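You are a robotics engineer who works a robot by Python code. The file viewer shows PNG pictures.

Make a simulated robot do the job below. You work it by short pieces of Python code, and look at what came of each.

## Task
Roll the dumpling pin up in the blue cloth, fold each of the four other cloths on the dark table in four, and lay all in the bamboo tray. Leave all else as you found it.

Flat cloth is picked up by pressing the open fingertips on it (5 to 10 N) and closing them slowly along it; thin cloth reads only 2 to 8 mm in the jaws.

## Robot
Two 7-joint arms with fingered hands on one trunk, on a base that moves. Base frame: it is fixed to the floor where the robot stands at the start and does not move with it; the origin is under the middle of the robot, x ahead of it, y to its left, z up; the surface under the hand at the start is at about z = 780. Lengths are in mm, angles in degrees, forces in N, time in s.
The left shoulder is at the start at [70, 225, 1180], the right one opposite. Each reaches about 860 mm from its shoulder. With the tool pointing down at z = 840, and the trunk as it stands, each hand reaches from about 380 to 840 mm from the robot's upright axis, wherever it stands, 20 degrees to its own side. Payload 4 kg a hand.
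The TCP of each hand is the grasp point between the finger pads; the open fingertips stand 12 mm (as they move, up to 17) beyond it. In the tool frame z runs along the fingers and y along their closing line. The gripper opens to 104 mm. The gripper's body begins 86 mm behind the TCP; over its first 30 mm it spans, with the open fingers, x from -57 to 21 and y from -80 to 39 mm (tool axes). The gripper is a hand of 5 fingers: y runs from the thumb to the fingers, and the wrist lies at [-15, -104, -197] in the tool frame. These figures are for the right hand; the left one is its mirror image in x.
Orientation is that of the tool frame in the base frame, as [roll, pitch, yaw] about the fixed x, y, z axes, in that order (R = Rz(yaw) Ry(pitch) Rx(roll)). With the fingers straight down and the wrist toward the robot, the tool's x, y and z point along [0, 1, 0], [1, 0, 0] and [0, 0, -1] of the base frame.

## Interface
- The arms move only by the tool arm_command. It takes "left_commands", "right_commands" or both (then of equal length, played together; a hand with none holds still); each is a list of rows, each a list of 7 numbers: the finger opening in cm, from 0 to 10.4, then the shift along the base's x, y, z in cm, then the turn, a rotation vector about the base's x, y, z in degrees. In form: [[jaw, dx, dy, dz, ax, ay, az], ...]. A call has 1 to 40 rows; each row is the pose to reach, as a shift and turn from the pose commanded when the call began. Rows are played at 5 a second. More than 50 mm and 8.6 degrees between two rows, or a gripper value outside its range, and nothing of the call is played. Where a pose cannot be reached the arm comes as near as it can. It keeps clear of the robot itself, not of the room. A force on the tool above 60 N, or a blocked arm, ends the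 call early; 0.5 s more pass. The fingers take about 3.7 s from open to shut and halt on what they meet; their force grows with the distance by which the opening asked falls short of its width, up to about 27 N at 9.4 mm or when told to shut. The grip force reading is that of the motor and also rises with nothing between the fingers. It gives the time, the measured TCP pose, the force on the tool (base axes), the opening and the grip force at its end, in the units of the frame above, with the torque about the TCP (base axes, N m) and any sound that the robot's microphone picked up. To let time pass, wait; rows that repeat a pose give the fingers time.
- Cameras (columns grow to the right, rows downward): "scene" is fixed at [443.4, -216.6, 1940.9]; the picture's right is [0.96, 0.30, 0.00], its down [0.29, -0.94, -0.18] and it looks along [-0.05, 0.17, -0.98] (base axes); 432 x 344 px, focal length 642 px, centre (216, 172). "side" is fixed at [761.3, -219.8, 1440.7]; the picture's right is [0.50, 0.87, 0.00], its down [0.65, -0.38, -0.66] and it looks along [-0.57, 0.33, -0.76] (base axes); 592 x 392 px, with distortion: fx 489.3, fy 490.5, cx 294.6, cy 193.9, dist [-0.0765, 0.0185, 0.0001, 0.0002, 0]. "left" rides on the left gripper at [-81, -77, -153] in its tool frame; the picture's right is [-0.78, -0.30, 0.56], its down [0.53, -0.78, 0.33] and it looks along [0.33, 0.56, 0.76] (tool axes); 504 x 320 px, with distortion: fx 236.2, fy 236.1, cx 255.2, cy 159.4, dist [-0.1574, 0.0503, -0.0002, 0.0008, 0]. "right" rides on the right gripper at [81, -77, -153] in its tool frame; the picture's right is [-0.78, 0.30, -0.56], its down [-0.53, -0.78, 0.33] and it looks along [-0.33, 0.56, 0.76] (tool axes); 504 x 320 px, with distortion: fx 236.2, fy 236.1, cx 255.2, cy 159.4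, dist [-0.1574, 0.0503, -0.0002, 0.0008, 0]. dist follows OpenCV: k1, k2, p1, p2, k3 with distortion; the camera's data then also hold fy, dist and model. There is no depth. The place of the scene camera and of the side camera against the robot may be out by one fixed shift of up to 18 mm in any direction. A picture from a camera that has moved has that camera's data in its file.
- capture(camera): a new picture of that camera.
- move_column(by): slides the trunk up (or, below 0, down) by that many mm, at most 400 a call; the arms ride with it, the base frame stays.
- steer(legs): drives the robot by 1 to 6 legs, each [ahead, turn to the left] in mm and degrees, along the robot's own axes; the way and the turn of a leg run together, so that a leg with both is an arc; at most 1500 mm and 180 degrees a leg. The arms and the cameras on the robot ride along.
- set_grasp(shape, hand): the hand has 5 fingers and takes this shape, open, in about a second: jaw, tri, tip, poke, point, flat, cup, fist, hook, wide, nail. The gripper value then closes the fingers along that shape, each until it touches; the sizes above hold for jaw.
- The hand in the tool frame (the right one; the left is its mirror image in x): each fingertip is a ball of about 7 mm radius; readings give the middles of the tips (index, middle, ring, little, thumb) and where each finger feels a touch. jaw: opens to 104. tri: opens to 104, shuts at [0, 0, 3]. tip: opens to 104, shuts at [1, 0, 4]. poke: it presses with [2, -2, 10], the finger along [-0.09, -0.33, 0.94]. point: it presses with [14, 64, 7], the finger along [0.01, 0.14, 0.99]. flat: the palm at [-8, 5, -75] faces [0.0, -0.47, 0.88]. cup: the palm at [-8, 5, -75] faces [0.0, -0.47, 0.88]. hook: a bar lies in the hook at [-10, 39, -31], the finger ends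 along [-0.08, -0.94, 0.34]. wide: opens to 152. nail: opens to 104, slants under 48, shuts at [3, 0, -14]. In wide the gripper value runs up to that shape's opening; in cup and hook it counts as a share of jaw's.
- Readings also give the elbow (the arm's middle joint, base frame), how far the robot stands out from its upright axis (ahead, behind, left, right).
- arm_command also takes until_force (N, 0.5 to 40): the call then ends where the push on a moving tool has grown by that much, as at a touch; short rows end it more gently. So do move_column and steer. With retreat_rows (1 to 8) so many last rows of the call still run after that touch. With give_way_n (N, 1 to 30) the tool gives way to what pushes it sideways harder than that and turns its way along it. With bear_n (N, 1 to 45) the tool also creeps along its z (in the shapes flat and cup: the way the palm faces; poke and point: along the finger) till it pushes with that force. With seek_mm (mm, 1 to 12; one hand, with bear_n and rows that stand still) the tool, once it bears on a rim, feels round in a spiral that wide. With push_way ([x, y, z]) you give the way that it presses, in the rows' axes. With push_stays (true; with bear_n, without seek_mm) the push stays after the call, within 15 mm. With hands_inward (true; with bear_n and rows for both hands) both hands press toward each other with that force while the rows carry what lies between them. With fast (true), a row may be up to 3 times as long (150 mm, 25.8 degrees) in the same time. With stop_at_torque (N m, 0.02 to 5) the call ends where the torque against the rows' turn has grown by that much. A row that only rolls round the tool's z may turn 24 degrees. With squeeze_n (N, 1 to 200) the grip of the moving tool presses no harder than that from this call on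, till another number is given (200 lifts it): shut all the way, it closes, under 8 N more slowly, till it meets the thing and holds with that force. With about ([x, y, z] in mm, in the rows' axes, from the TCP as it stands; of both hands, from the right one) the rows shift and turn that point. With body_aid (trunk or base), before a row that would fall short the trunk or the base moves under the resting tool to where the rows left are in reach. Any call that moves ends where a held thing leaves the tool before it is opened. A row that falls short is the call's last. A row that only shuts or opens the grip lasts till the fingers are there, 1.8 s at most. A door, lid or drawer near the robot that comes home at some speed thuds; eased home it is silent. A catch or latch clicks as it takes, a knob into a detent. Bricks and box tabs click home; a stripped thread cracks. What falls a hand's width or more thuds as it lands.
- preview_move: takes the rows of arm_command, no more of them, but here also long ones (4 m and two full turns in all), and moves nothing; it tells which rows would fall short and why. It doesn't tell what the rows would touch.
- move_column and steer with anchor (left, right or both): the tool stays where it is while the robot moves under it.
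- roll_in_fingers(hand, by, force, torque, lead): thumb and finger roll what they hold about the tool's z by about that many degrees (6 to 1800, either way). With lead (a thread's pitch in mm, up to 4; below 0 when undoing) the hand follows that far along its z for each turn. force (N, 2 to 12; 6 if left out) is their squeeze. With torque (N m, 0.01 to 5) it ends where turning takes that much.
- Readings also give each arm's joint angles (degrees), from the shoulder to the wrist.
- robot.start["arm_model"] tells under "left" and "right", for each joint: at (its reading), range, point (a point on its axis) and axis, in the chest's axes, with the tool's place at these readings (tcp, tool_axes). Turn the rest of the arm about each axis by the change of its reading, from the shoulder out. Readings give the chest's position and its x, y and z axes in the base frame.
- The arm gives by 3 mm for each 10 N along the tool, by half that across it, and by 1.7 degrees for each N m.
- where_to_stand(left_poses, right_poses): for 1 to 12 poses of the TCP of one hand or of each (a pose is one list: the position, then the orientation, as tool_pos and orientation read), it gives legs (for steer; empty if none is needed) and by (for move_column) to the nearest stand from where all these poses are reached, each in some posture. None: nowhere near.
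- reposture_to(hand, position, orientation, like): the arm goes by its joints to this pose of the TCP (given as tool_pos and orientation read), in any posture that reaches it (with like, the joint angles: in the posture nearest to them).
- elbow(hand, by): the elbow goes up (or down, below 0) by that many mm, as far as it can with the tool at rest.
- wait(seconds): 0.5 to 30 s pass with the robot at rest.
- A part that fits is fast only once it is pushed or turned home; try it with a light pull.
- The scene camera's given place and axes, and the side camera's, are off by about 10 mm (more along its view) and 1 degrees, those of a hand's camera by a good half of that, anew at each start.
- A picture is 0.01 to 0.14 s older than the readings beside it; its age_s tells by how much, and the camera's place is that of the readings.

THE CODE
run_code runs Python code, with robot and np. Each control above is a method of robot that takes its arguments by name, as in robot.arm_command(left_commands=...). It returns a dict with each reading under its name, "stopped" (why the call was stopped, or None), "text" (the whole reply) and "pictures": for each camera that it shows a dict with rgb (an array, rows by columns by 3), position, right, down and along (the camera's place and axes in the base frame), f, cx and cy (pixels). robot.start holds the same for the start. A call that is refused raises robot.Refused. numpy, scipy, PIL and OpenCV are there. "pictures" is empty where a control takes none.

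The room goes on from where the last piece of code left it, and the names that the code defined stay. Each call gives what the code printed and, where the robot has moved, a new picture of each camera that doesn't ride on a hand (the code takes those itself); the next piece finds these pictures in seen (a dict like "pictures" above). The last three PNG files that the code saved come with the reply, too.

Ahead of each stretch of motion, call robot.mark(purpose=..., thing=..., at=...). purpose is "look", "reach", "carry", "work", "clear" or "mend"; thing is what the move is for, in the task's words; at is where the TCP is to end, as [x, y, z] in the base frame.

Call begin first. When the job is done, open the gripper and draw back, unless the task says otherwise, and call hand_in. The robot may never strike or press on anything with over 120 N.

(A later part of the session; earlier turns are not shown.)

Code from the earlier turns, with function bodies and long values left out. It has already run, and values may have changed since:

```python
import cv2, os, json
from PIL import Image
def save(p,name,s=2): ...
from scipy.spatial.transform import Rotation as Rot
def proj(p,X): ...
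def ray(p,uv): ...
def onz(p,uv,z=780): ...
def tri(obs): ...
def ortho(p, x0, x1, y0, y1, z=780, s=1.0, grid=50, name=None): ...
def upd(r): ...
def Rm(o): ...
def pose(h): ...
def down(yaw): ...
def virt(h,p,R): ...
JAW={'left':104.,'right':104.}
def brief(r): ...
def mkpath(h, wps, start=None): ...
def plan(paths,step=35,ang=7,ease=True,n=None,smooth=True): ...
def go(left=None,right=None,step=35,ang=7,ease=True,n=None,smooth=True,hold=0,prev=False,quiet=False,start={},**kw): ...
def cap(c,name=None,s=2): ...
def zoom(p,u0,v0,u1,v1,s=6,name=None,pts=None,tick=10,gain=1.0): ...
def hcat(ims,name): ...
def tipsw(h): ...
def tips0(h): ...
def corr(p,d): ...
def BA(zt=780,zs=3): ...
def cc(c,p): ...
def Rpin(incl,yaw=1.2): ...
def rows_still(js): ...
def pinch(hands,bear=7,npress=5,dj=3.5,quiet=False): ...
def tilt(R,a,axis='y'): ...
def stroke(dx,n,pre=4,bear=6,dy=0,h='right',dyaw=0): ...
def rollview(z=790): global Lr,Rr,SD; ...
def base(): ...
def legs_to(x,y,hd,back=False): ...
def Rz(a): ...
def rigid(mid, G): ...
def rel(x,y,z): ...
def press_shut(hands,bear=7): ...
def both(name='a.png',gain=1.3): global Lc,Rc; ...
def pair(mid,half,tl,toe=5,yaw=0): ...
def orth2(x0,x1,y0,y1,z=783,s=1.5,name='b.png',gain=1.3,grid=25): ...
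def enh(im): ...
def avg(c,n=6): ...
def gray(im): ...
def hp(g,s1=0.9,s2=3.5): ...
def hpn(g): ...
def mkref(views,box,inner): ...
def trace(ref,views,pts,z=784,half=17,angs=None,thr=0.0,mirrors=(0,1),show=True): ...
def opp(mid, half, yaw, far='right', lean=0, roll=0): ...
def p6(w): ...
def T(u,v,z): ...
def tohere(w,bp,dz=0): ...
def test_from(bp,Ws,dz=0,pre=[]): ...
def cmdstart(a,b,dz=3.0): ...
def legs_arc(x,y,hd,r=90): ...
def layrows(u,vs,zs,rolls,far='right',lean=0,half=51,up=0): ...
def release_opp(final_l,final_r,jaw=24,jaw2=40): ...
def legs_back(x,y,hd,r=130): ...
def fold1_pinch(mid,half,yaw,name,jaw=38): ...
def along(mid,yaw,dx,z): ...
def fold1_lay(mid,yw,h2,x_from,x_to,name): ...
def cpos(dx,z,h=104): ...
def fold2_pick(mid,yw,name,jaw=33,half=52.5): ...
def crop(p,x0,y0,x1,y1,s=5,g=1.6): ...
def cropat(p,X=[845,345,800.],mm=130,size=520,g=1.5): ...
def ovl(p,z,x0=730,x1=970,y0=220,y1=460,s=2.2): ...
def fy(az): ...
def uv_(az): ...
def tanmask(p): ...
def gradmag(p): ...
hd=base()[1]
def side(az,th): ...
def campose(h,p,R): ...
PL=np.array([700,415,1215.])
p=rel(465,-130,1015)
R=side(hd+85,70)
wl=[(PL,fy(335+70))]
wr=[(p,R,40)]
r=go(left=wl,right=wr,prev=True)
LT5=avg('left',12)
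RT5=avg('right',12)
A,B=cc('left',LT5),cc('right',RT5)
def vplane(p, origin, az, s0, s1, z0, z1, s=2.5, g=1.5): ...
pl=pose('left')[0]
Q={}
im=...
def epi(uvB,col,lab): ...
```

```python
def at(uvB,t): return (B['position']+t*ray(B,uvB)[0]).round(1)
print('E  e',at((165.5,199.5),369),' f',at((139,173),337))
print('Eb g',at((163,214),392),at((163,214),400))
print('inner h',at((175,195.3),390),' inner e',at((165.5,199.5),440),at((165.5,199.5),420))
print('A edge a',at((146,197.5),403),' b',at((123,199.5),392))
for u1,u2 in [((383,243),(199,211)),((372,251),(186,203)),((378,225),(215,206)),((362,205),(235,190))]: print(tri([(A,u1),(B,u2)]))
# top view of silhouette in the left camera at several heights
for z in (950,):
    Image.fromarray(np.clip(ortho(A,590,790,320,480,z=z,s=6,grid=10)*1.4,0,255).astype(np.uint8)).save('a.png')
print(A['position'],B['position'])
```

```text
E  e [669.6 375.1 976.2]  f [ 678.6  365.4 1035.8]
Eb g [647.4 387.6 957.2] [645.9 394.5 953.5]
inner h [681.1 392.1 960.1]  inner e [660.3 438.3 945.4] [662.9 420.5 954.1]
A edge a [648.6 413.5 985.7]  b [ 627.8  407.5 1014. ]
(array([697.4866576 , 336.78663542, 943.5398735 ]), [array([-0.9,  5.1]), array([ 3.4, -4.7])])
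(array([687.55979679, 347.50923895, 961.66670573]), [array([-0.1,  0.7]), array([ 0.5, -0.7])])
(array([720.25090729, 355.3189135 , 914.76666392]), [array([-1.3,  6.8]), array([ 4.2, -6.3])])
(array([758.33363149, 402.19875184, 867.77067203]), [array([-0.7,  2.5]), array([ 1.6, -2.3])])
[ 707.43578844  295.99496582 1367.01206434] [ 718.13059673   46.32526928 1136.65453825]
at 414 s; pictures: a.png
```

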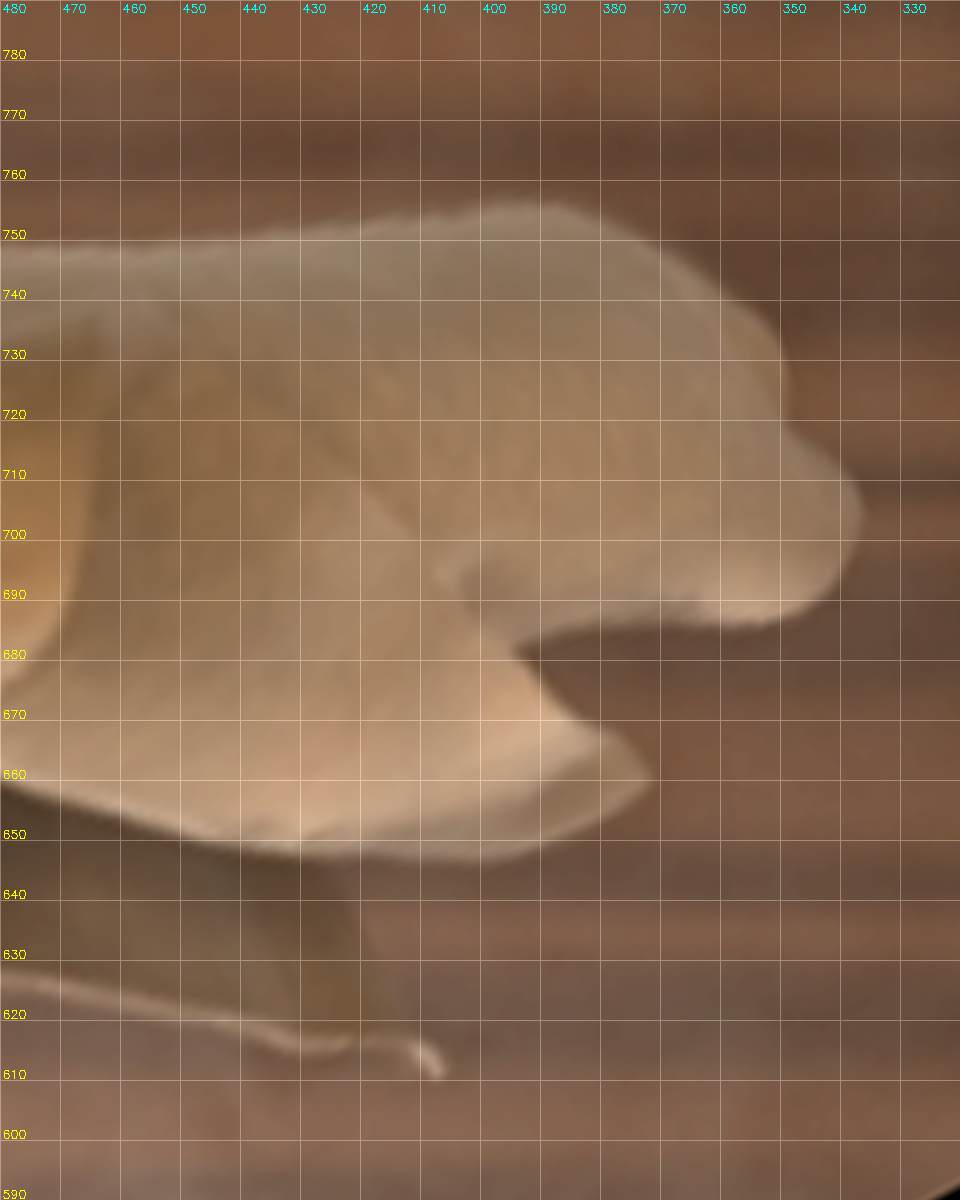

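```python
Rr=side(97,70); zd=Rr.apply([0,0,1])
pg=np.array([684,345,1003.])-80*zd
wl=[(PL,fy(45+65))]; wr=[(pg,Rr,30)]
r=go(left=wl,right=wr,prev=True)
if 'every row is in reach' in r['text']:
    robot.mark(purpose='reach',thing='tan cloth: second corner',at=[684,345,1003])
    go(left=wl,right=wr,ang=5)
LT6=avg('left',10);RT6=avg('right',10)
both()
```

```text
11 rows: every row is in reach
t=417.4 stopped=None
 L [700.0, 415.5, 1214.3] [-179.9, 0.0, -160.3] F=[-1.6, 1.1, -0.8] open=0.0 grip=26.9
 R [692.9, 270.5, 1030.3] [-179.4, -69.9, 96.2] F=[-0.1, -0.1, 1.8] open=30.6 grip=0.1
  left joints allow a turn about the tool's z of: [210.0, -20.0]
  right joints allow a turn about the tool's z of: [90.0, -340.0]
at 418 s; pictures: scene, side, a.png
```

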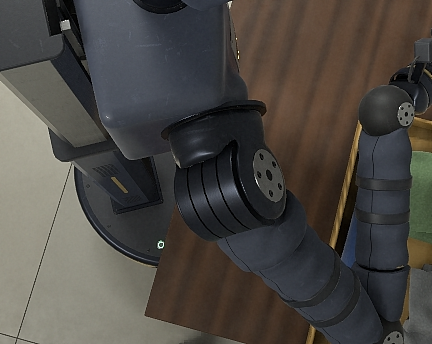

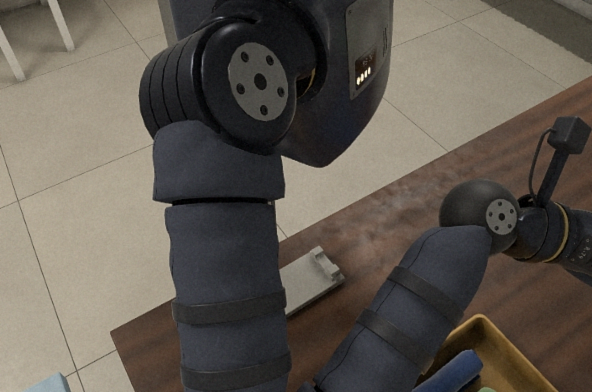

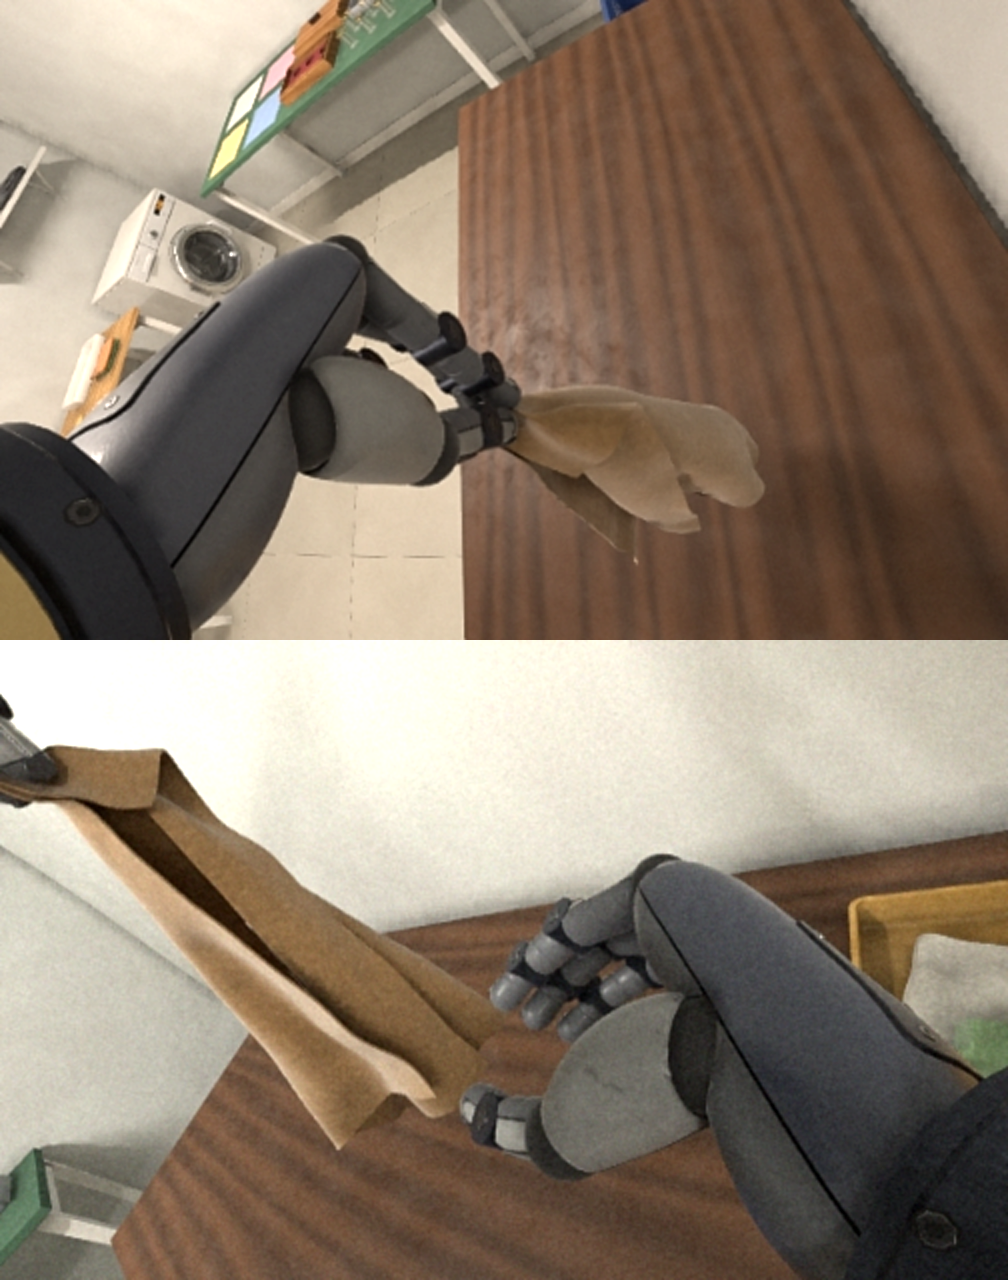

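```python
A,B=cc('left',LT6),cc('right',RT6)
zoom(LT6,235,175,395,295,s=8,name='b.png',gain=1.6)
zoom(RT6,130,160,270,270,s=9,name='c.png',gain=1.5)
Image.fromarray(vplane(B,PL+[0,-40,0],15,-140,140,840,1260,s=3,g=1.3)).save('a.png')
```

```text
at 418 s; pictures: b.png, c.png, a.png
```

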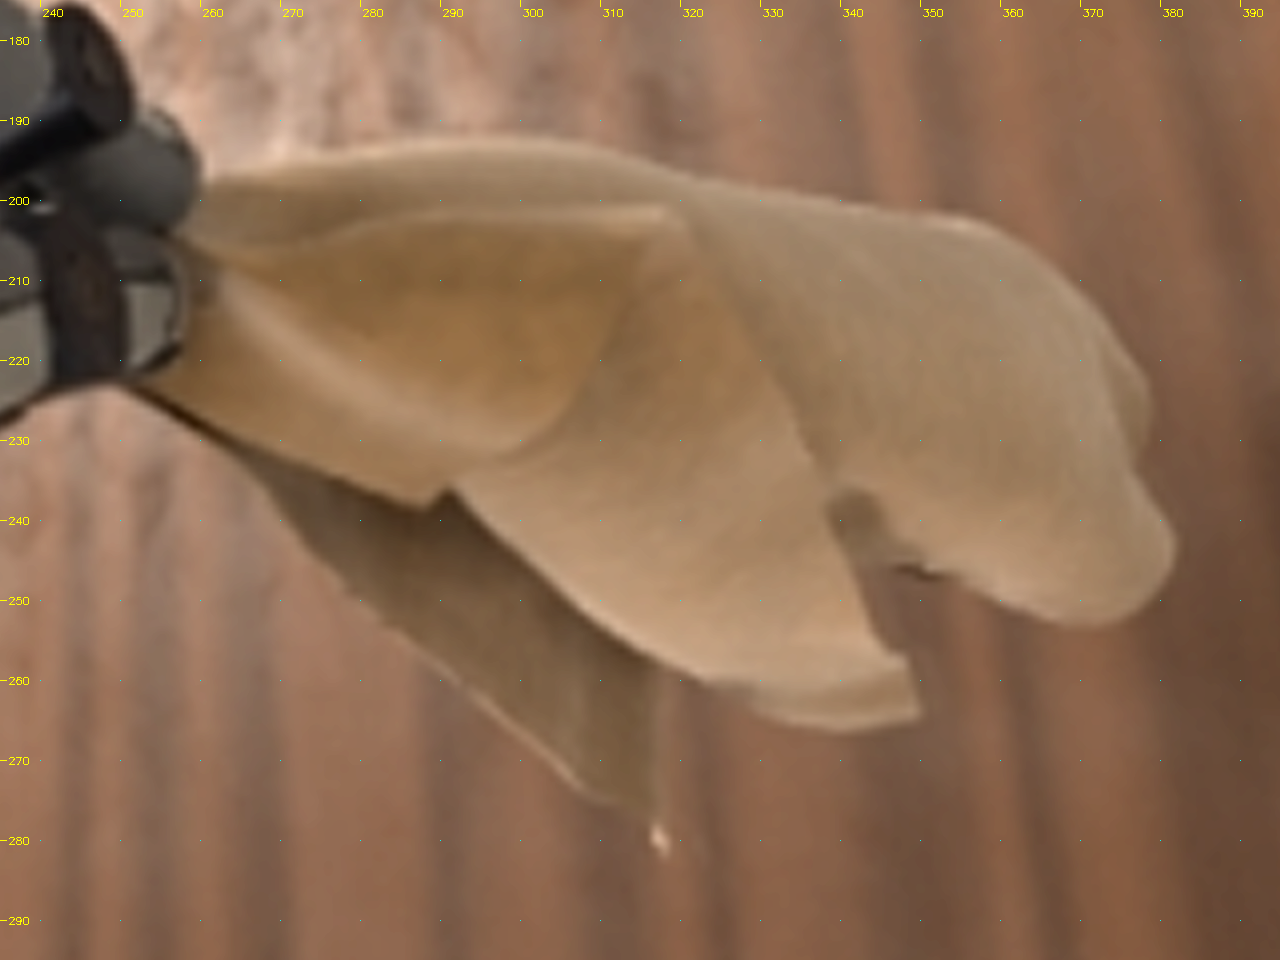

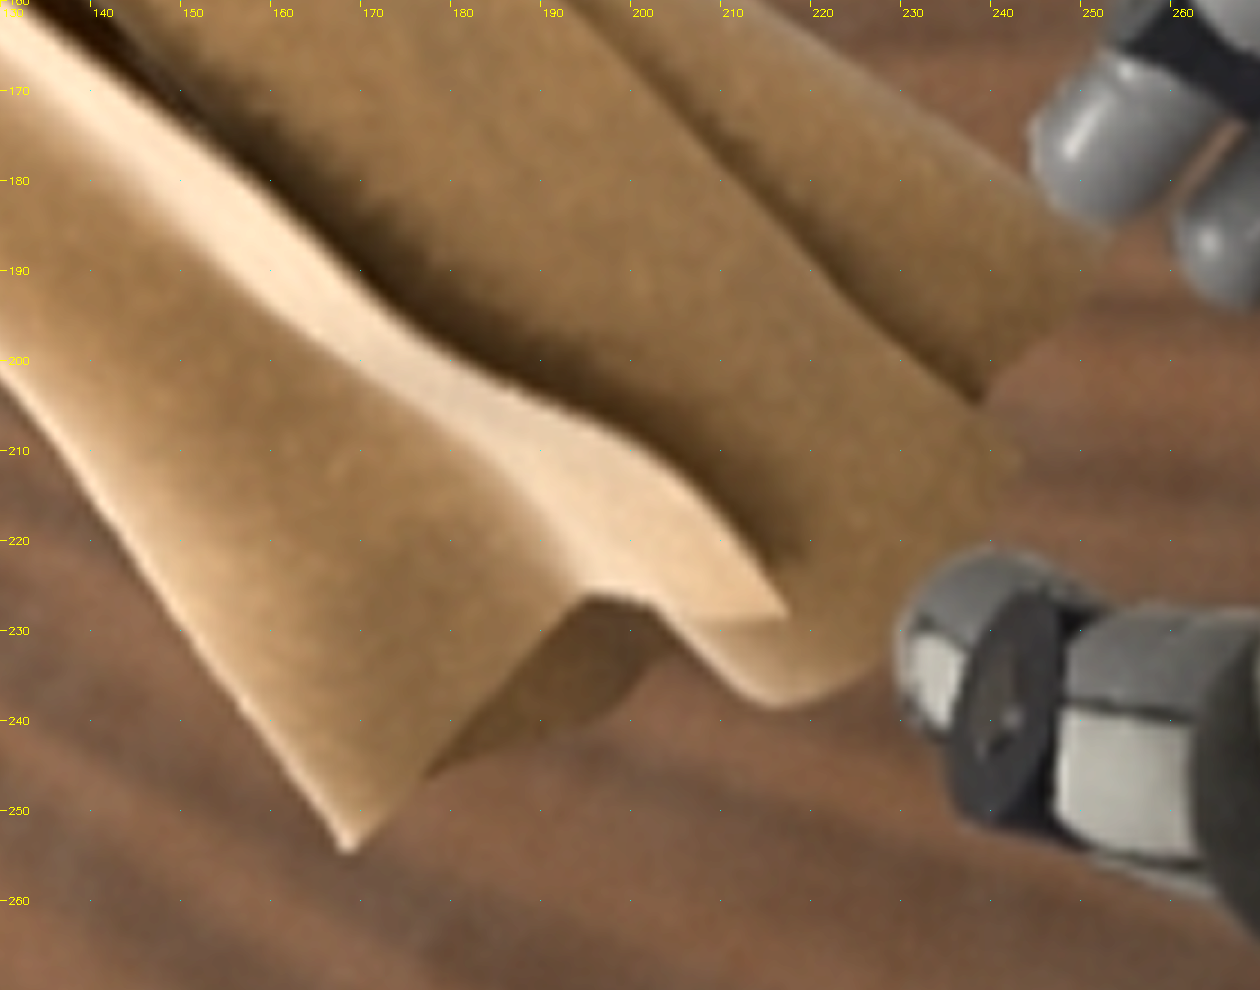

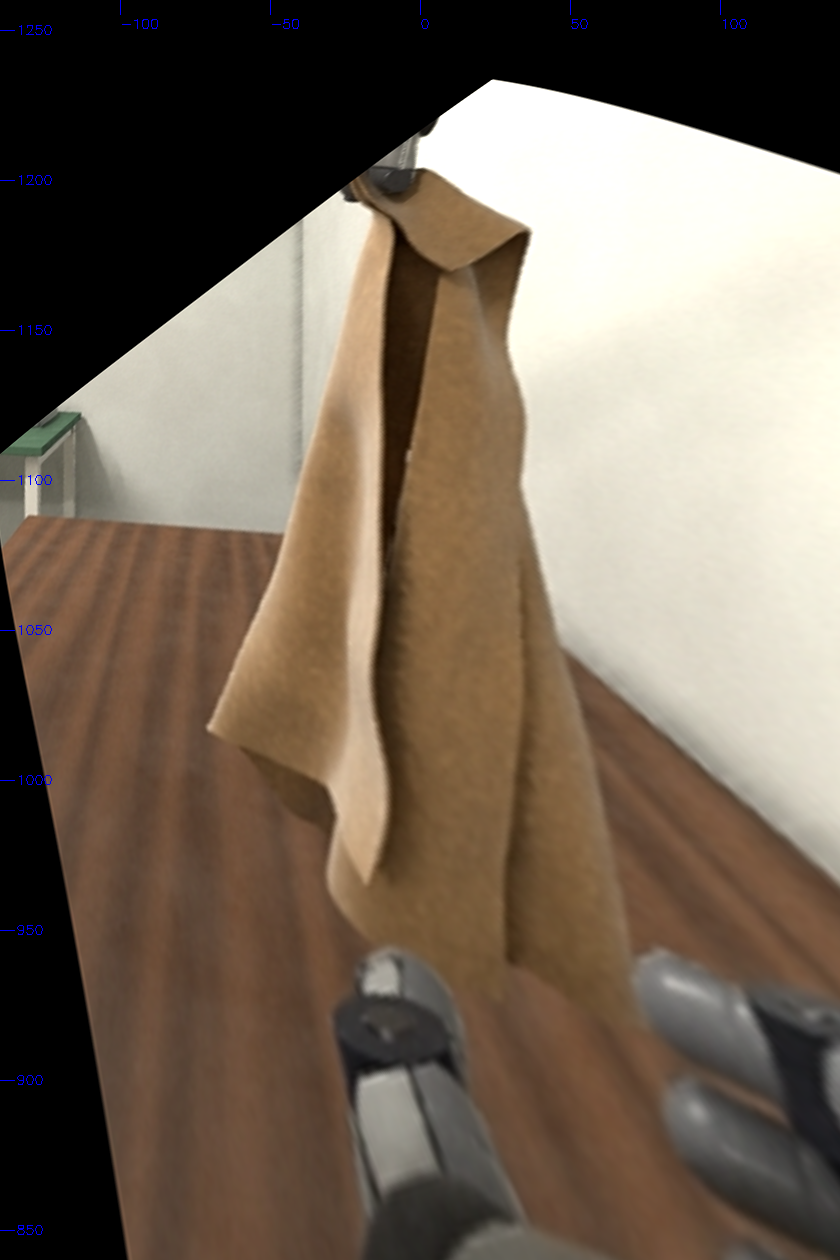

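```python
XA,res=tri([(A,(318,281.5)),(B,(217.7,228.5))]);print('A',XA.round(1),res)
X2,res=tri([(A,(350,264)),(B,(243,211))]);print('C1',X2.round(1),res)
def edge_match(ptsB,polyA):
    polyA=np.array(polyA,float); t=np.linspace(0,len(polyA)-1,400); pa=np.stack([np.interp(t,np.arange(len(polyA)),polyA[:,k]) for k in (0,1)],1)
    for uvB in ptsB:
        ts=np.arange(150,450,.5); X=B['position']+ts[:,None]*ray(B,uvB)[0]; q=proj(A,X)
        D=np.linalg.norm(q[:,None]-pa[None],axis=2); i,j=np.unravel_index(np.nanargmin(D),D.shape)
        print(uvB,X[i].round(1),round(D[i,j],1))
print('E edge'); edge_match([(212,220),(205,212.5),(195,206.5),(182,201),(170,192),(155,178)],[(318,281.5),(316,277),(309,274.5),(300,266),(290,258),(278,248),(268,237)])
print('low edge'); edge_match([(210,229.5),(203,227.3),(196,226)],[(318,281.5),(317,275),(317.5,265),(318,257)])
print(pose('right')[0],Rr.apply([0,0,1]),Rr.apply([0,1,0]))
```

```text
A [676.1 338.9 991. ] [array([-0.5, -0.2]), array([ 0.7, -0.5])]
C1 [717.9 361.3 947. ] [array([-0.5, -0.2]), array([ 0.5, -0.4])]
E edge
(212, 220) [ 679.7  341.3 1001.3] 0.1
(205, 212.5) [ 682.4  344.3 1011.3] 0.0
(195, 206.5) [ 682.4  348.4 1022.6] 0.1
(182, 201) [ 680.2  352.5 1036.2] 0.1
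(170, 192) [ 681.5  357.2 1049.8] 0.1
(155, 178) [ 684.7  361.9 1068.4] 0.1
low edge
(210, 229.5) [674.8 362.9 980.6] 0.0
(203, 227.3) [674.9 375.5 981.2] 1.3
(196, 226) [672.1 377.6 989.4] 5.1
[ 692.9  270.5 1030.3] [-0.11451972  0.93268829 -0.34202014] [0.99254615 0.12186934 0.        ]
at 418 s; pictures: none, as the robot has not moved
```

```python
Rr=side(94,70); zd=Rr.apply([0,0,1])
g=np.array([678.5,354,1001.])
wr=[(g-35*zd,Rr,30),(g,Rr,28)]
robot.mark(purpose='reach',thing='tan cloth: second corner',at=g.tolist())
go(right=wr,step=14)
Rc=avg('right',3); Lc=avg('left',3)
zoom(Rc,170,130,310,270,s=6,name='b.png',gain=1.5)
zoom(Lc,255,200,395,320,s=7,name='c.png',gain=1.5)
```

```text
t=420.3 stopped=None
 L [700.1, 415.4, 1214.2] [-179.9, 0.0, -160.4] F=[-1.3, 1.0, -1.3] open=0.0 grip=27.2
 R [678.9, 353.7, 1000.3] [179.1, -70.1, 95.1] F=[0.9, -2.4, 4.0] open=28.2 grip=0.1
  right joints allow a turn about the tool's z of: [100.0, -60.0]
at 421 s; pictures: scene, side, b.png, c.png
```

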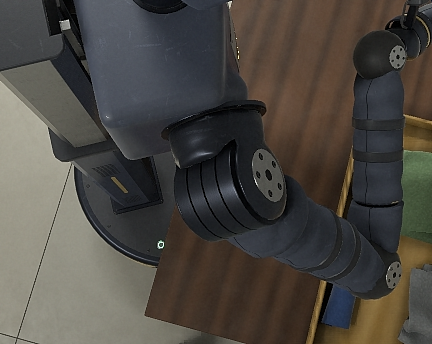

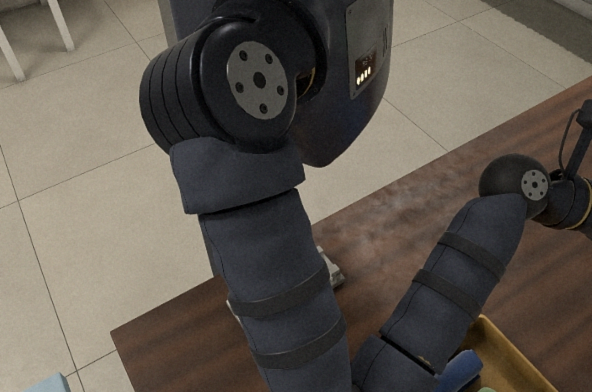

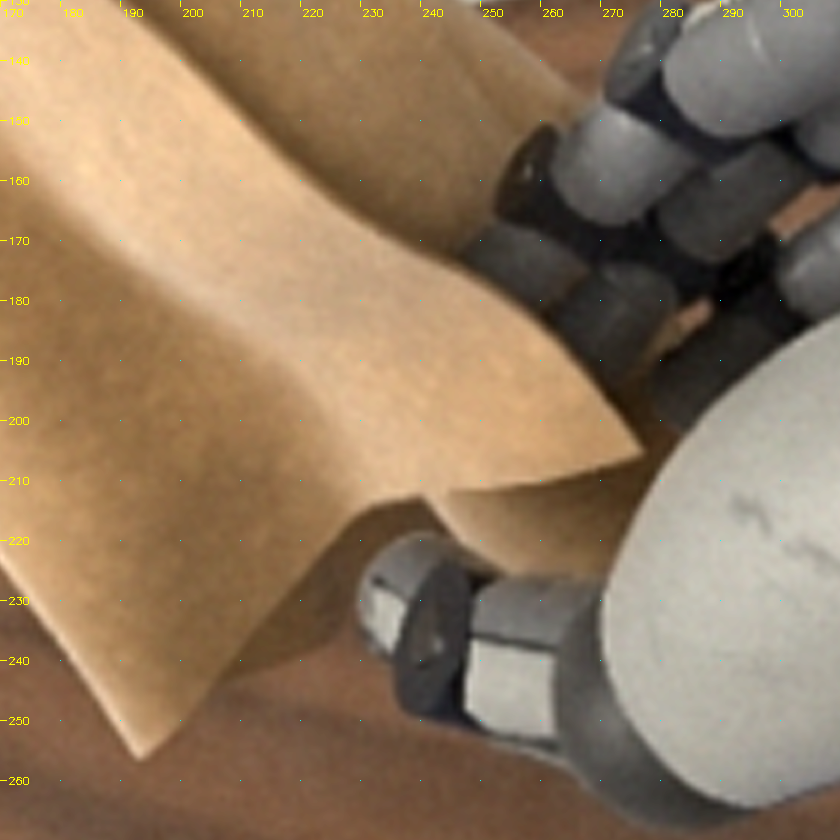

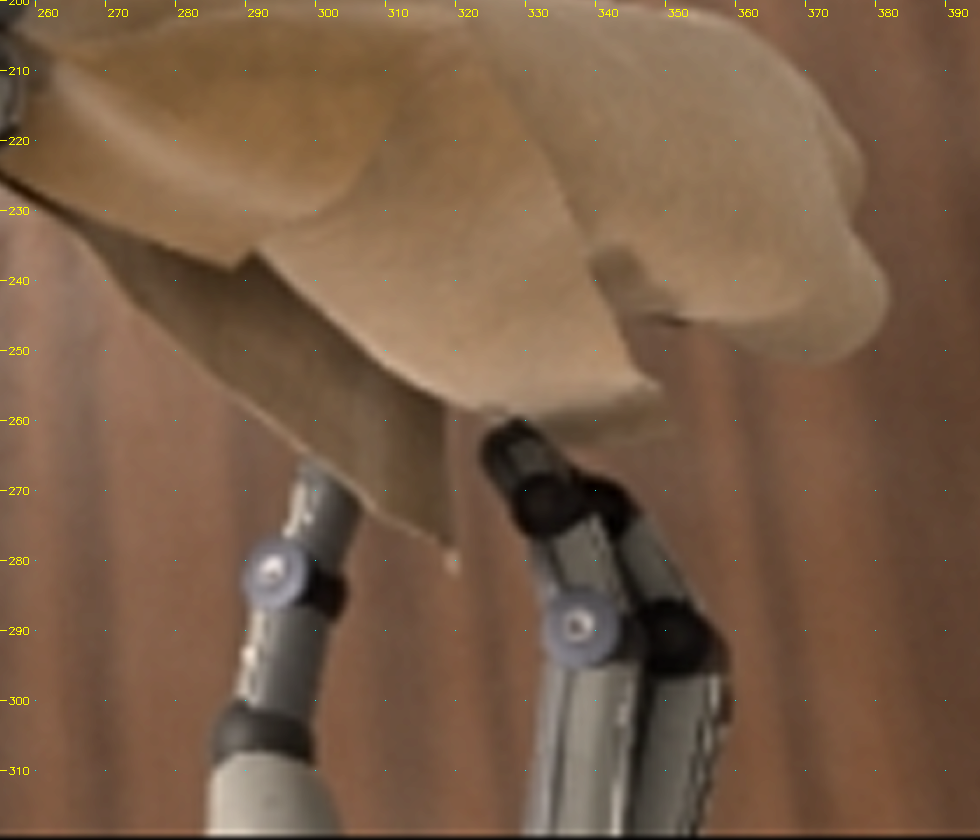

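```python
robot.mark(purpose='work',thing='tan cloth: take the second corner',at=g.tolist())
r=upd(robot.arm_command(right_commands=rows_still([0,0]),squeeze_n=200)); JAW['right']=0.; brief(r)
Rc=avg('right',3); Lc=avg('left',3)
zoom(Rc,170,130,310,270,s=6,name='b.png',gain=1.5)
zoom(Lc,255,200,395,320,s=7,name='c.png',gain=1.5)
```

```text
t=422.8 stopped=None
 L [700.0, 415.5, 1213.9] [-179.9, 0.0, -160.4] F=[-1.6, 0.3, -2.2] open=0.0 grip=27.0
 R [678.8, 353.8, 1000.9] [179.1, -70.2, 95.1] F=[1.3, -2.2, 4.7] open=0.0 grip=26.6
  right joints allow a turn about the tool's z of: [100.0, -60.0]
at 425 s; pictures: scene, side, b.png, c.png
```

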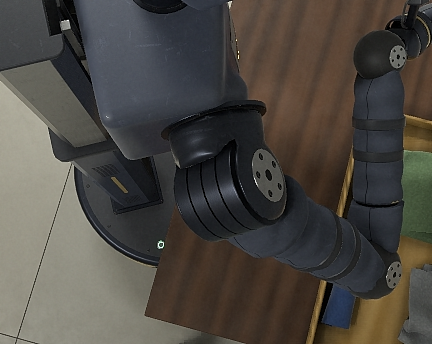

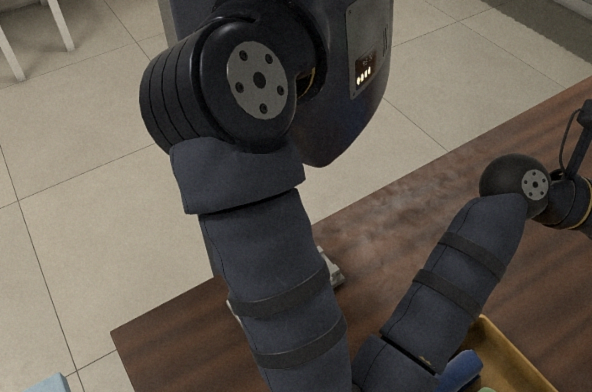

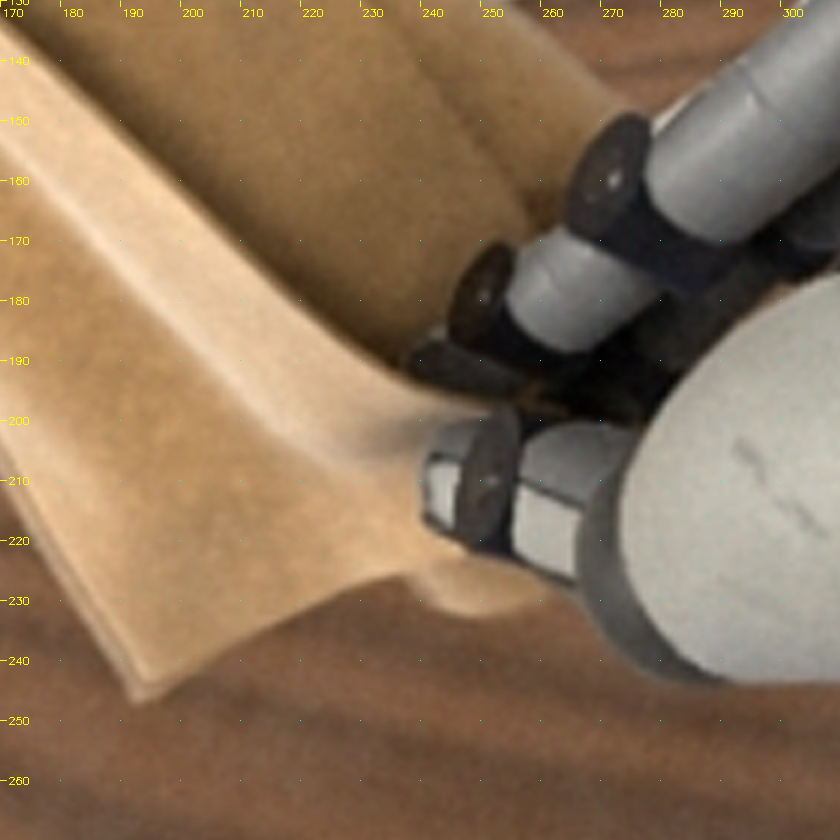

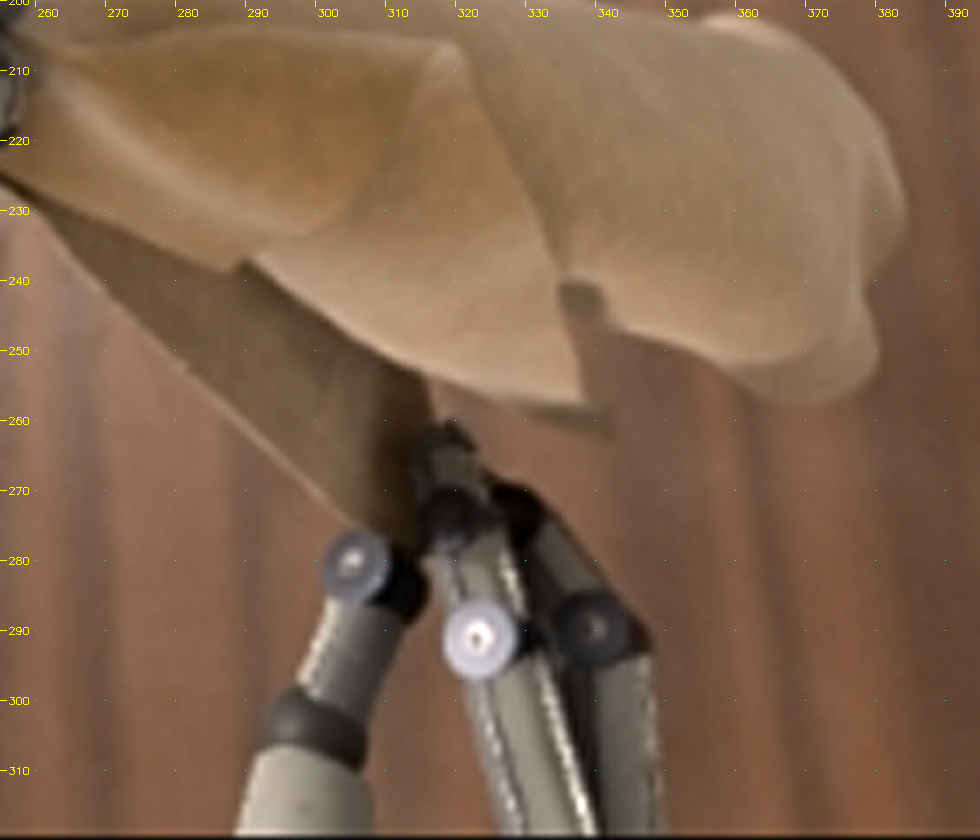

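```python
def sideL(az,th): return fy(az+90)*Rot.from_euler('y',-th,degrees=True)
hd=base()[1]
wl=[(rel(555,135,1185),fy(hd+40)),(rel(545,160,1140),fy(hd+5))]
wr=[(rel(520,0,1065),side(hd+75,40)),(rel(535,-35,1150),side(hd+90,10))]
wl2=[(rel(530,205,1105),sideL(hd-82,20),30),(rel(480,215,1000),sideL(hd-75,62),30)]
wr2=[(rel(540,-40,1190),side(hd+90,3)),(rel(540,-40,1215),side(hd+90,0))]
r=go(left=wl+wl2,right=wr+wr2,prev=True)
if 'every row is in reach' in r['text']:
    robot.mark(purpose='work',thing='tan cloth: hang it from the true corner',at=wr2[-1][0].round().tolist())
    go(left=wl,right=wr,step=18,ang=6)
    both()
```

```text
21 rows: every row is in reach
t=431.1 stopped=None
 L [652.8, 469.6, 1140.4] [179.9, 0.0, 126.6] F=[-0.7, 0.3, 1.6] open=0.0 grip=26.9
 R [744.5, 298.8, 1150.5] [-179.8, -10.0, 121.1] F=[-2.3, 0.6, -1.8] open=0.0 grip=27.3
  left joints allow a turn about the tool's z of: [160.0, -130.0]
  right joints allow a turn about the tool's z of: [130.0, -160.0]
at 432 s; pictures: scene, side, a.png
```

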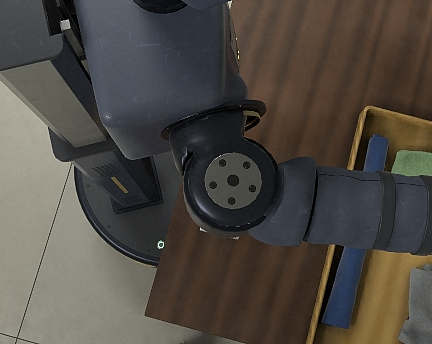

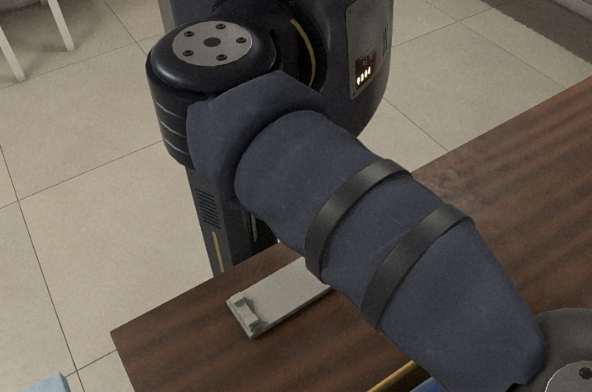

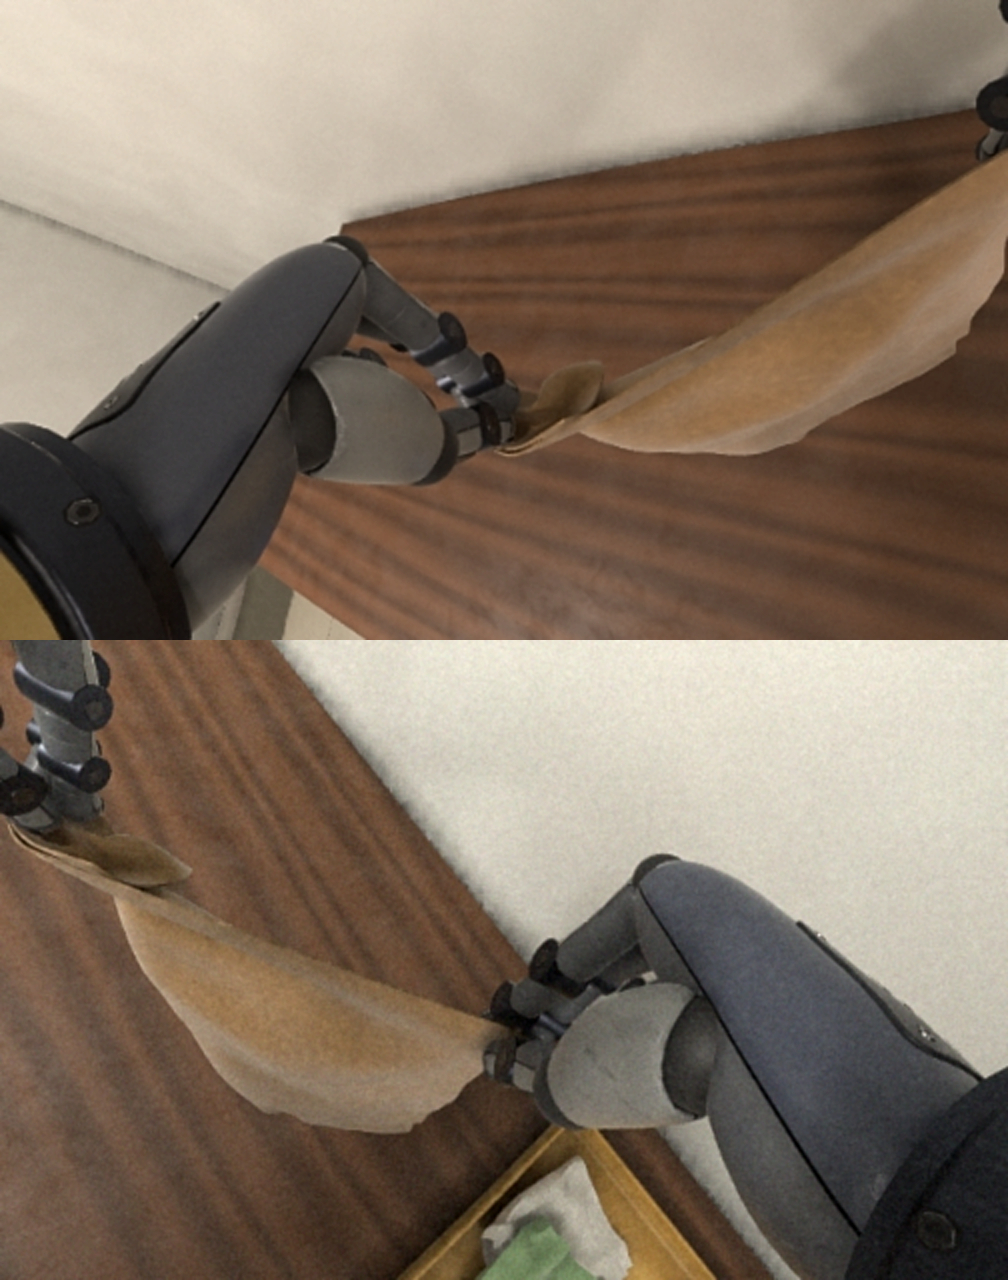

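```python
pl,Rl=pose('left')
robot.mark(purpose='reach',thing='tan cloth: first corner, at its true tip',at=rel(520,40,935).round().tolist())
go(left=[(pl,None,30)],right=[(pose('right')[0]+[0,0,8],None,0)],n=2,hold=2,ease=False,quiet=True)
wl2=[(rel(535,215,1135),sideL(hd-88,12),30),(rel(490,215,1010),sideL(hd-80,65),30)]
go(left=wl2,right=wr2,step=20,ang=6)
LT7=avg('left',10);RT7=avg('right',10)
both()
```

```text
t=437.0 stopped=None
 L [576.1, 488.6, 1010.2] [180.0, 65.2, 131.5] F=[-2.4, 0.9, -0.8] open=31.8 grip=0.0
 R [751.2, 296.2, 1215.6] [-180.0, 0.1, 121.1] F=[-0.8, 0.4, -0.1] open=0.0 grip=27.3
  left joints allow a turn about the tool's z of: [0.0, 0.0]
  right joints allow a turn about the tool's z of: [90.0, -130.0]
at 445 s; pictures: scene, side, a.png
```

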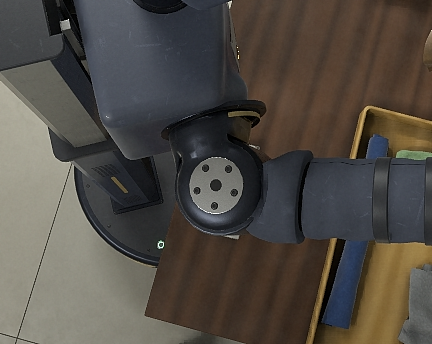

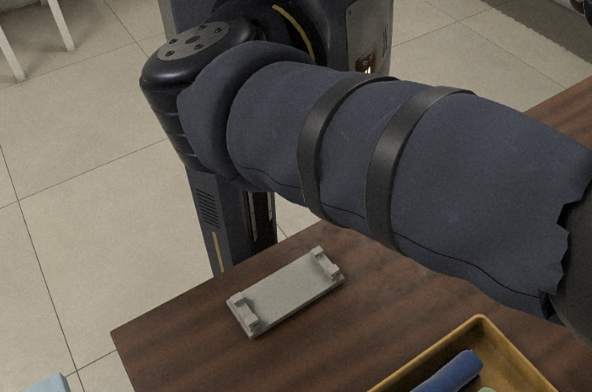

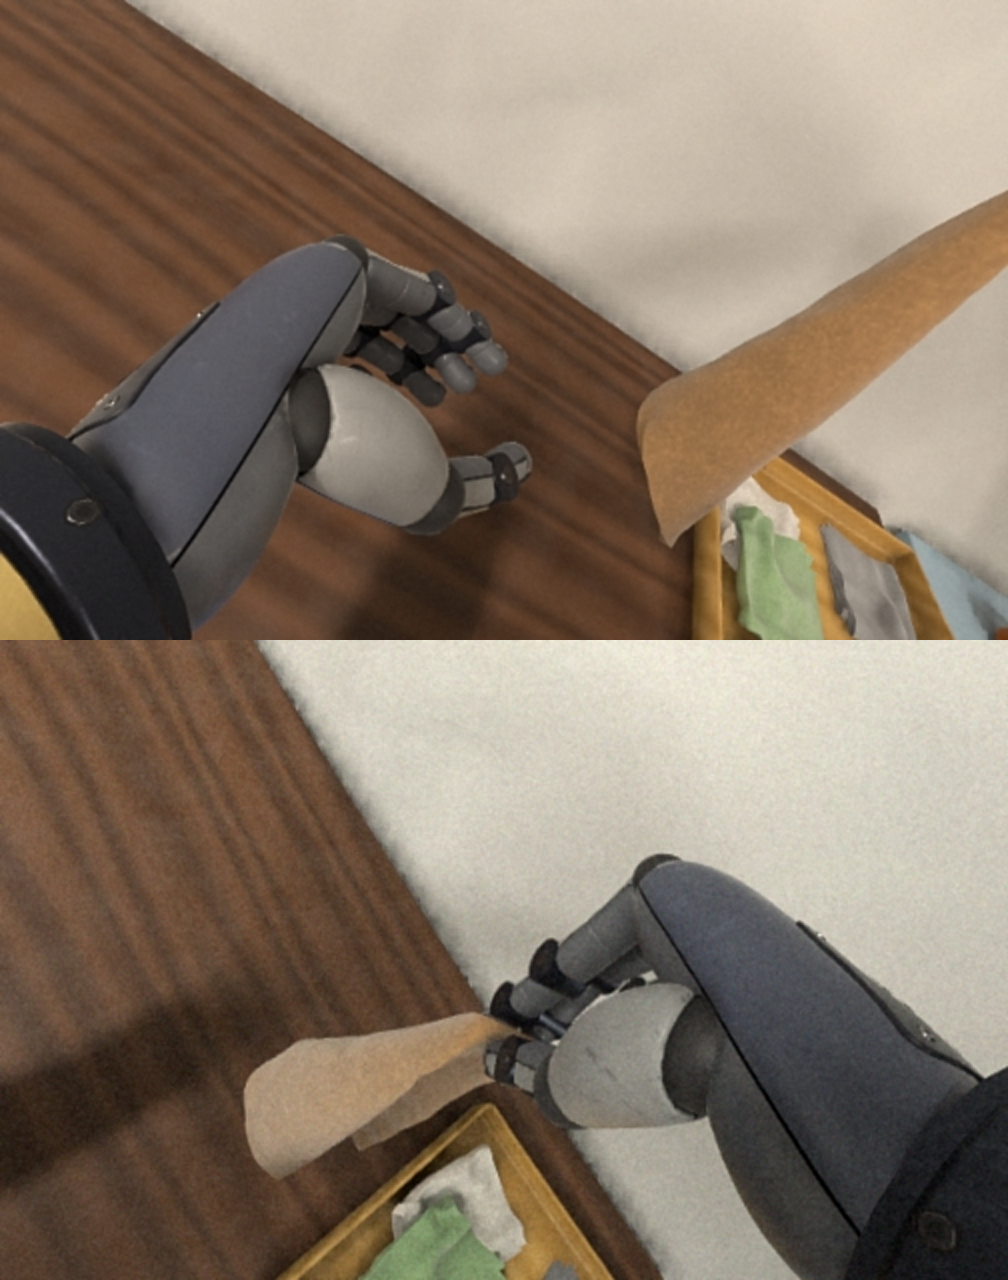

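```python
A,B=cc('left',LT7),cc('right',RT7)
PR=pose('right')[0]
LT7=avg('left',8);RT7=avg('right',12)
A,B=cc('left',LT7),cc('right',RT7)
print(A['position'],B['position'])
azv=np.degrees(np.arctan2(*(PR-A['position'])[1::-1]))
Image.fromarray(vplane(A,PR,azv-90,-120,120,780,1240,s=2.6,g=1.4)).save('a.png')
zoom(RT7,115,175,275,280,s=8,name='b.png',gain=1.5)
print(azv)
for u1,u2 in [((335,273),(138,268)),((320,205),(150,200)),((322,232),(123,232))]: print(tri([(A,u1),(B,u2)]))
Sc=avg('scene',4); zoom(Sc,372,0,432,90,s=8,name='c.png',gain=2.0)
```

```text
[ 450.23996515  511.72238776 1155.42873169] [ 647.78996401  323.56570644 1363.46443353]
-35.607068593979356
(array([694.12607378, 261.13940548, 854.01802034]), [array([0.5, 0.9]), array([ 0.2, -0.9])])
(array([762.67920922, 355.19843316, 908.84510577]), [array([-1. , -2.1]), array([-0.3,  2.1])])
(array([701.00227039, 336.94145051, 909.88583697]), [array([1.8, 3.5]), array([ 0.6, -3.5])])
at 446 s; pictures: a.png, b.png, c.png
```

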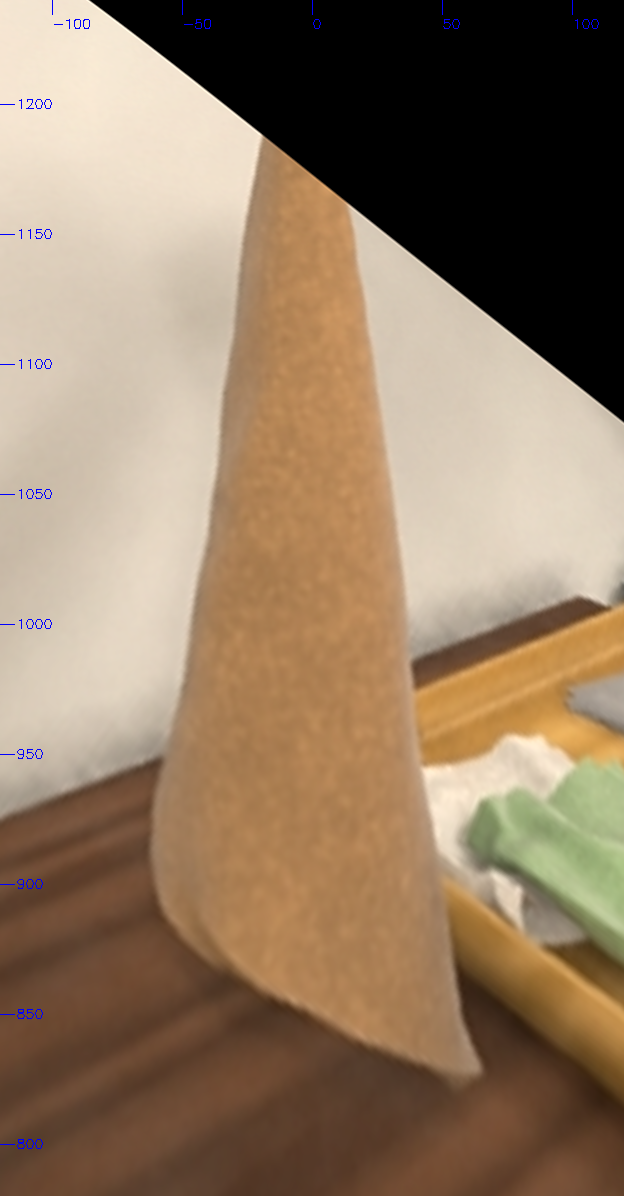

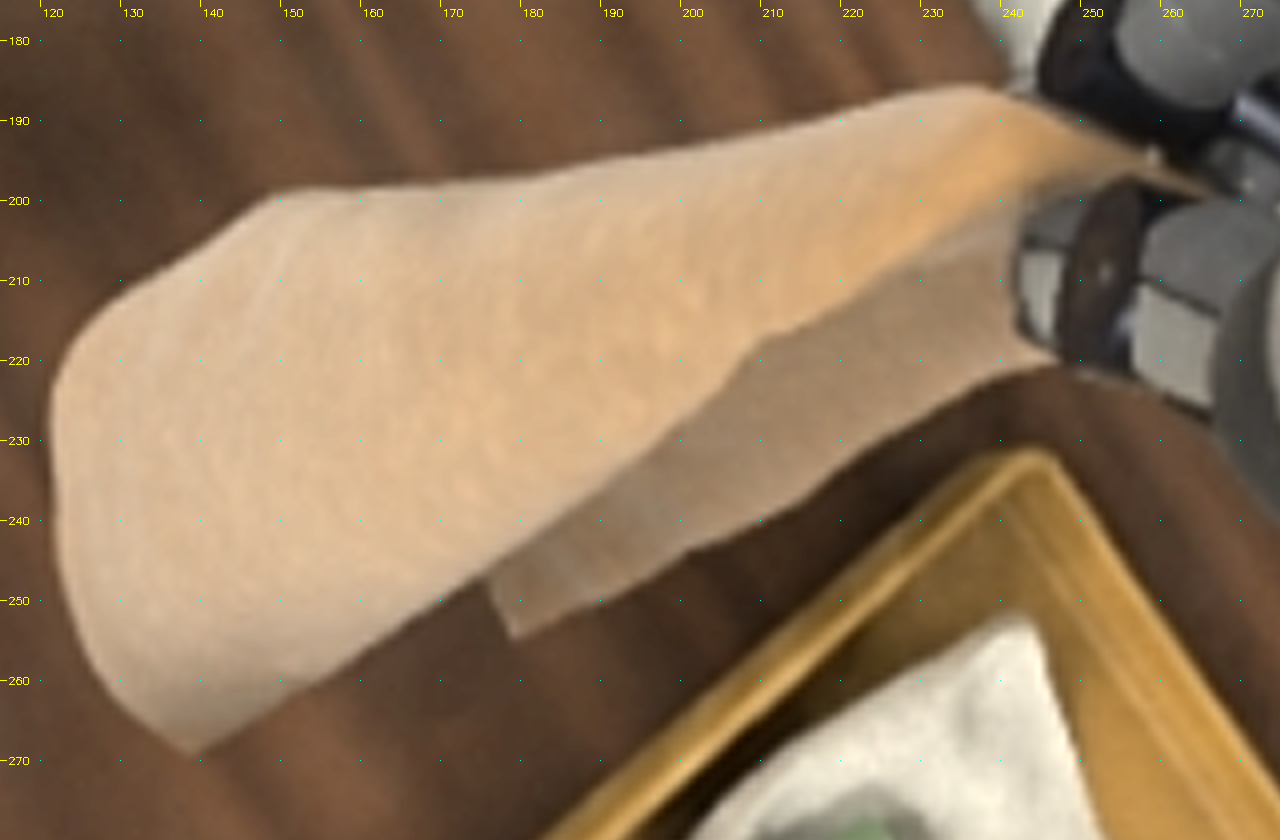

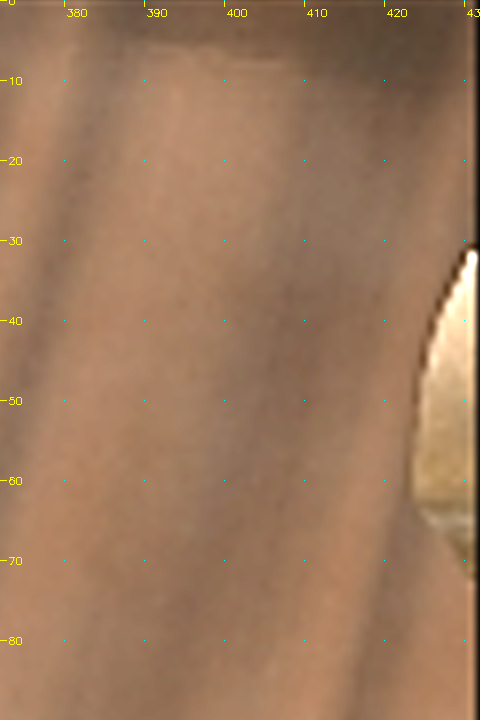

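```python
PR2=rel(520,-50,1215)
wr=[(PR2,fy(hd+110))]
r=go(right=wr,prev=True)
if 'every row is in reach' in r['text']:
    robot.mark(purpose='work',thing='tan cloth: turn its corner to the left hand',at=PR2.round().tolist())
    go(right=wr,ang=5.5)
LT8=avg('left',8);RT8=avg('right',10)
A,B=cc('left',LT8),cc('right',RT8); PR=pose('right')[0]
azv=np.degrees(np.arctan2(*(PR-A['position'])[1::-1]))
Image.fromarray(vplane(A,PR,azv-90,-120,120,780,1240,s=2.6,g=1.4)).save('b.png')
both()
```

```text
17 rows: every row is in reach
t=450.8 stopped=None
 L [576.8, 488.2, 1010.3] [-179.8, 65.2, 131.6] F=[-2.8, 1.6, -0.8] open=31.8 grip=0.1
 R [740.2, 277.9, 1214.5] [179.7, -0.1, -128.6] F=[-0.8, -0.6, 0.7] open=0.0 grip=26.9
  right joints allow a turn about the tool's z of: [210.0, -30.0]
at 455 s; pictures: scene, side, b.png, a.png
```

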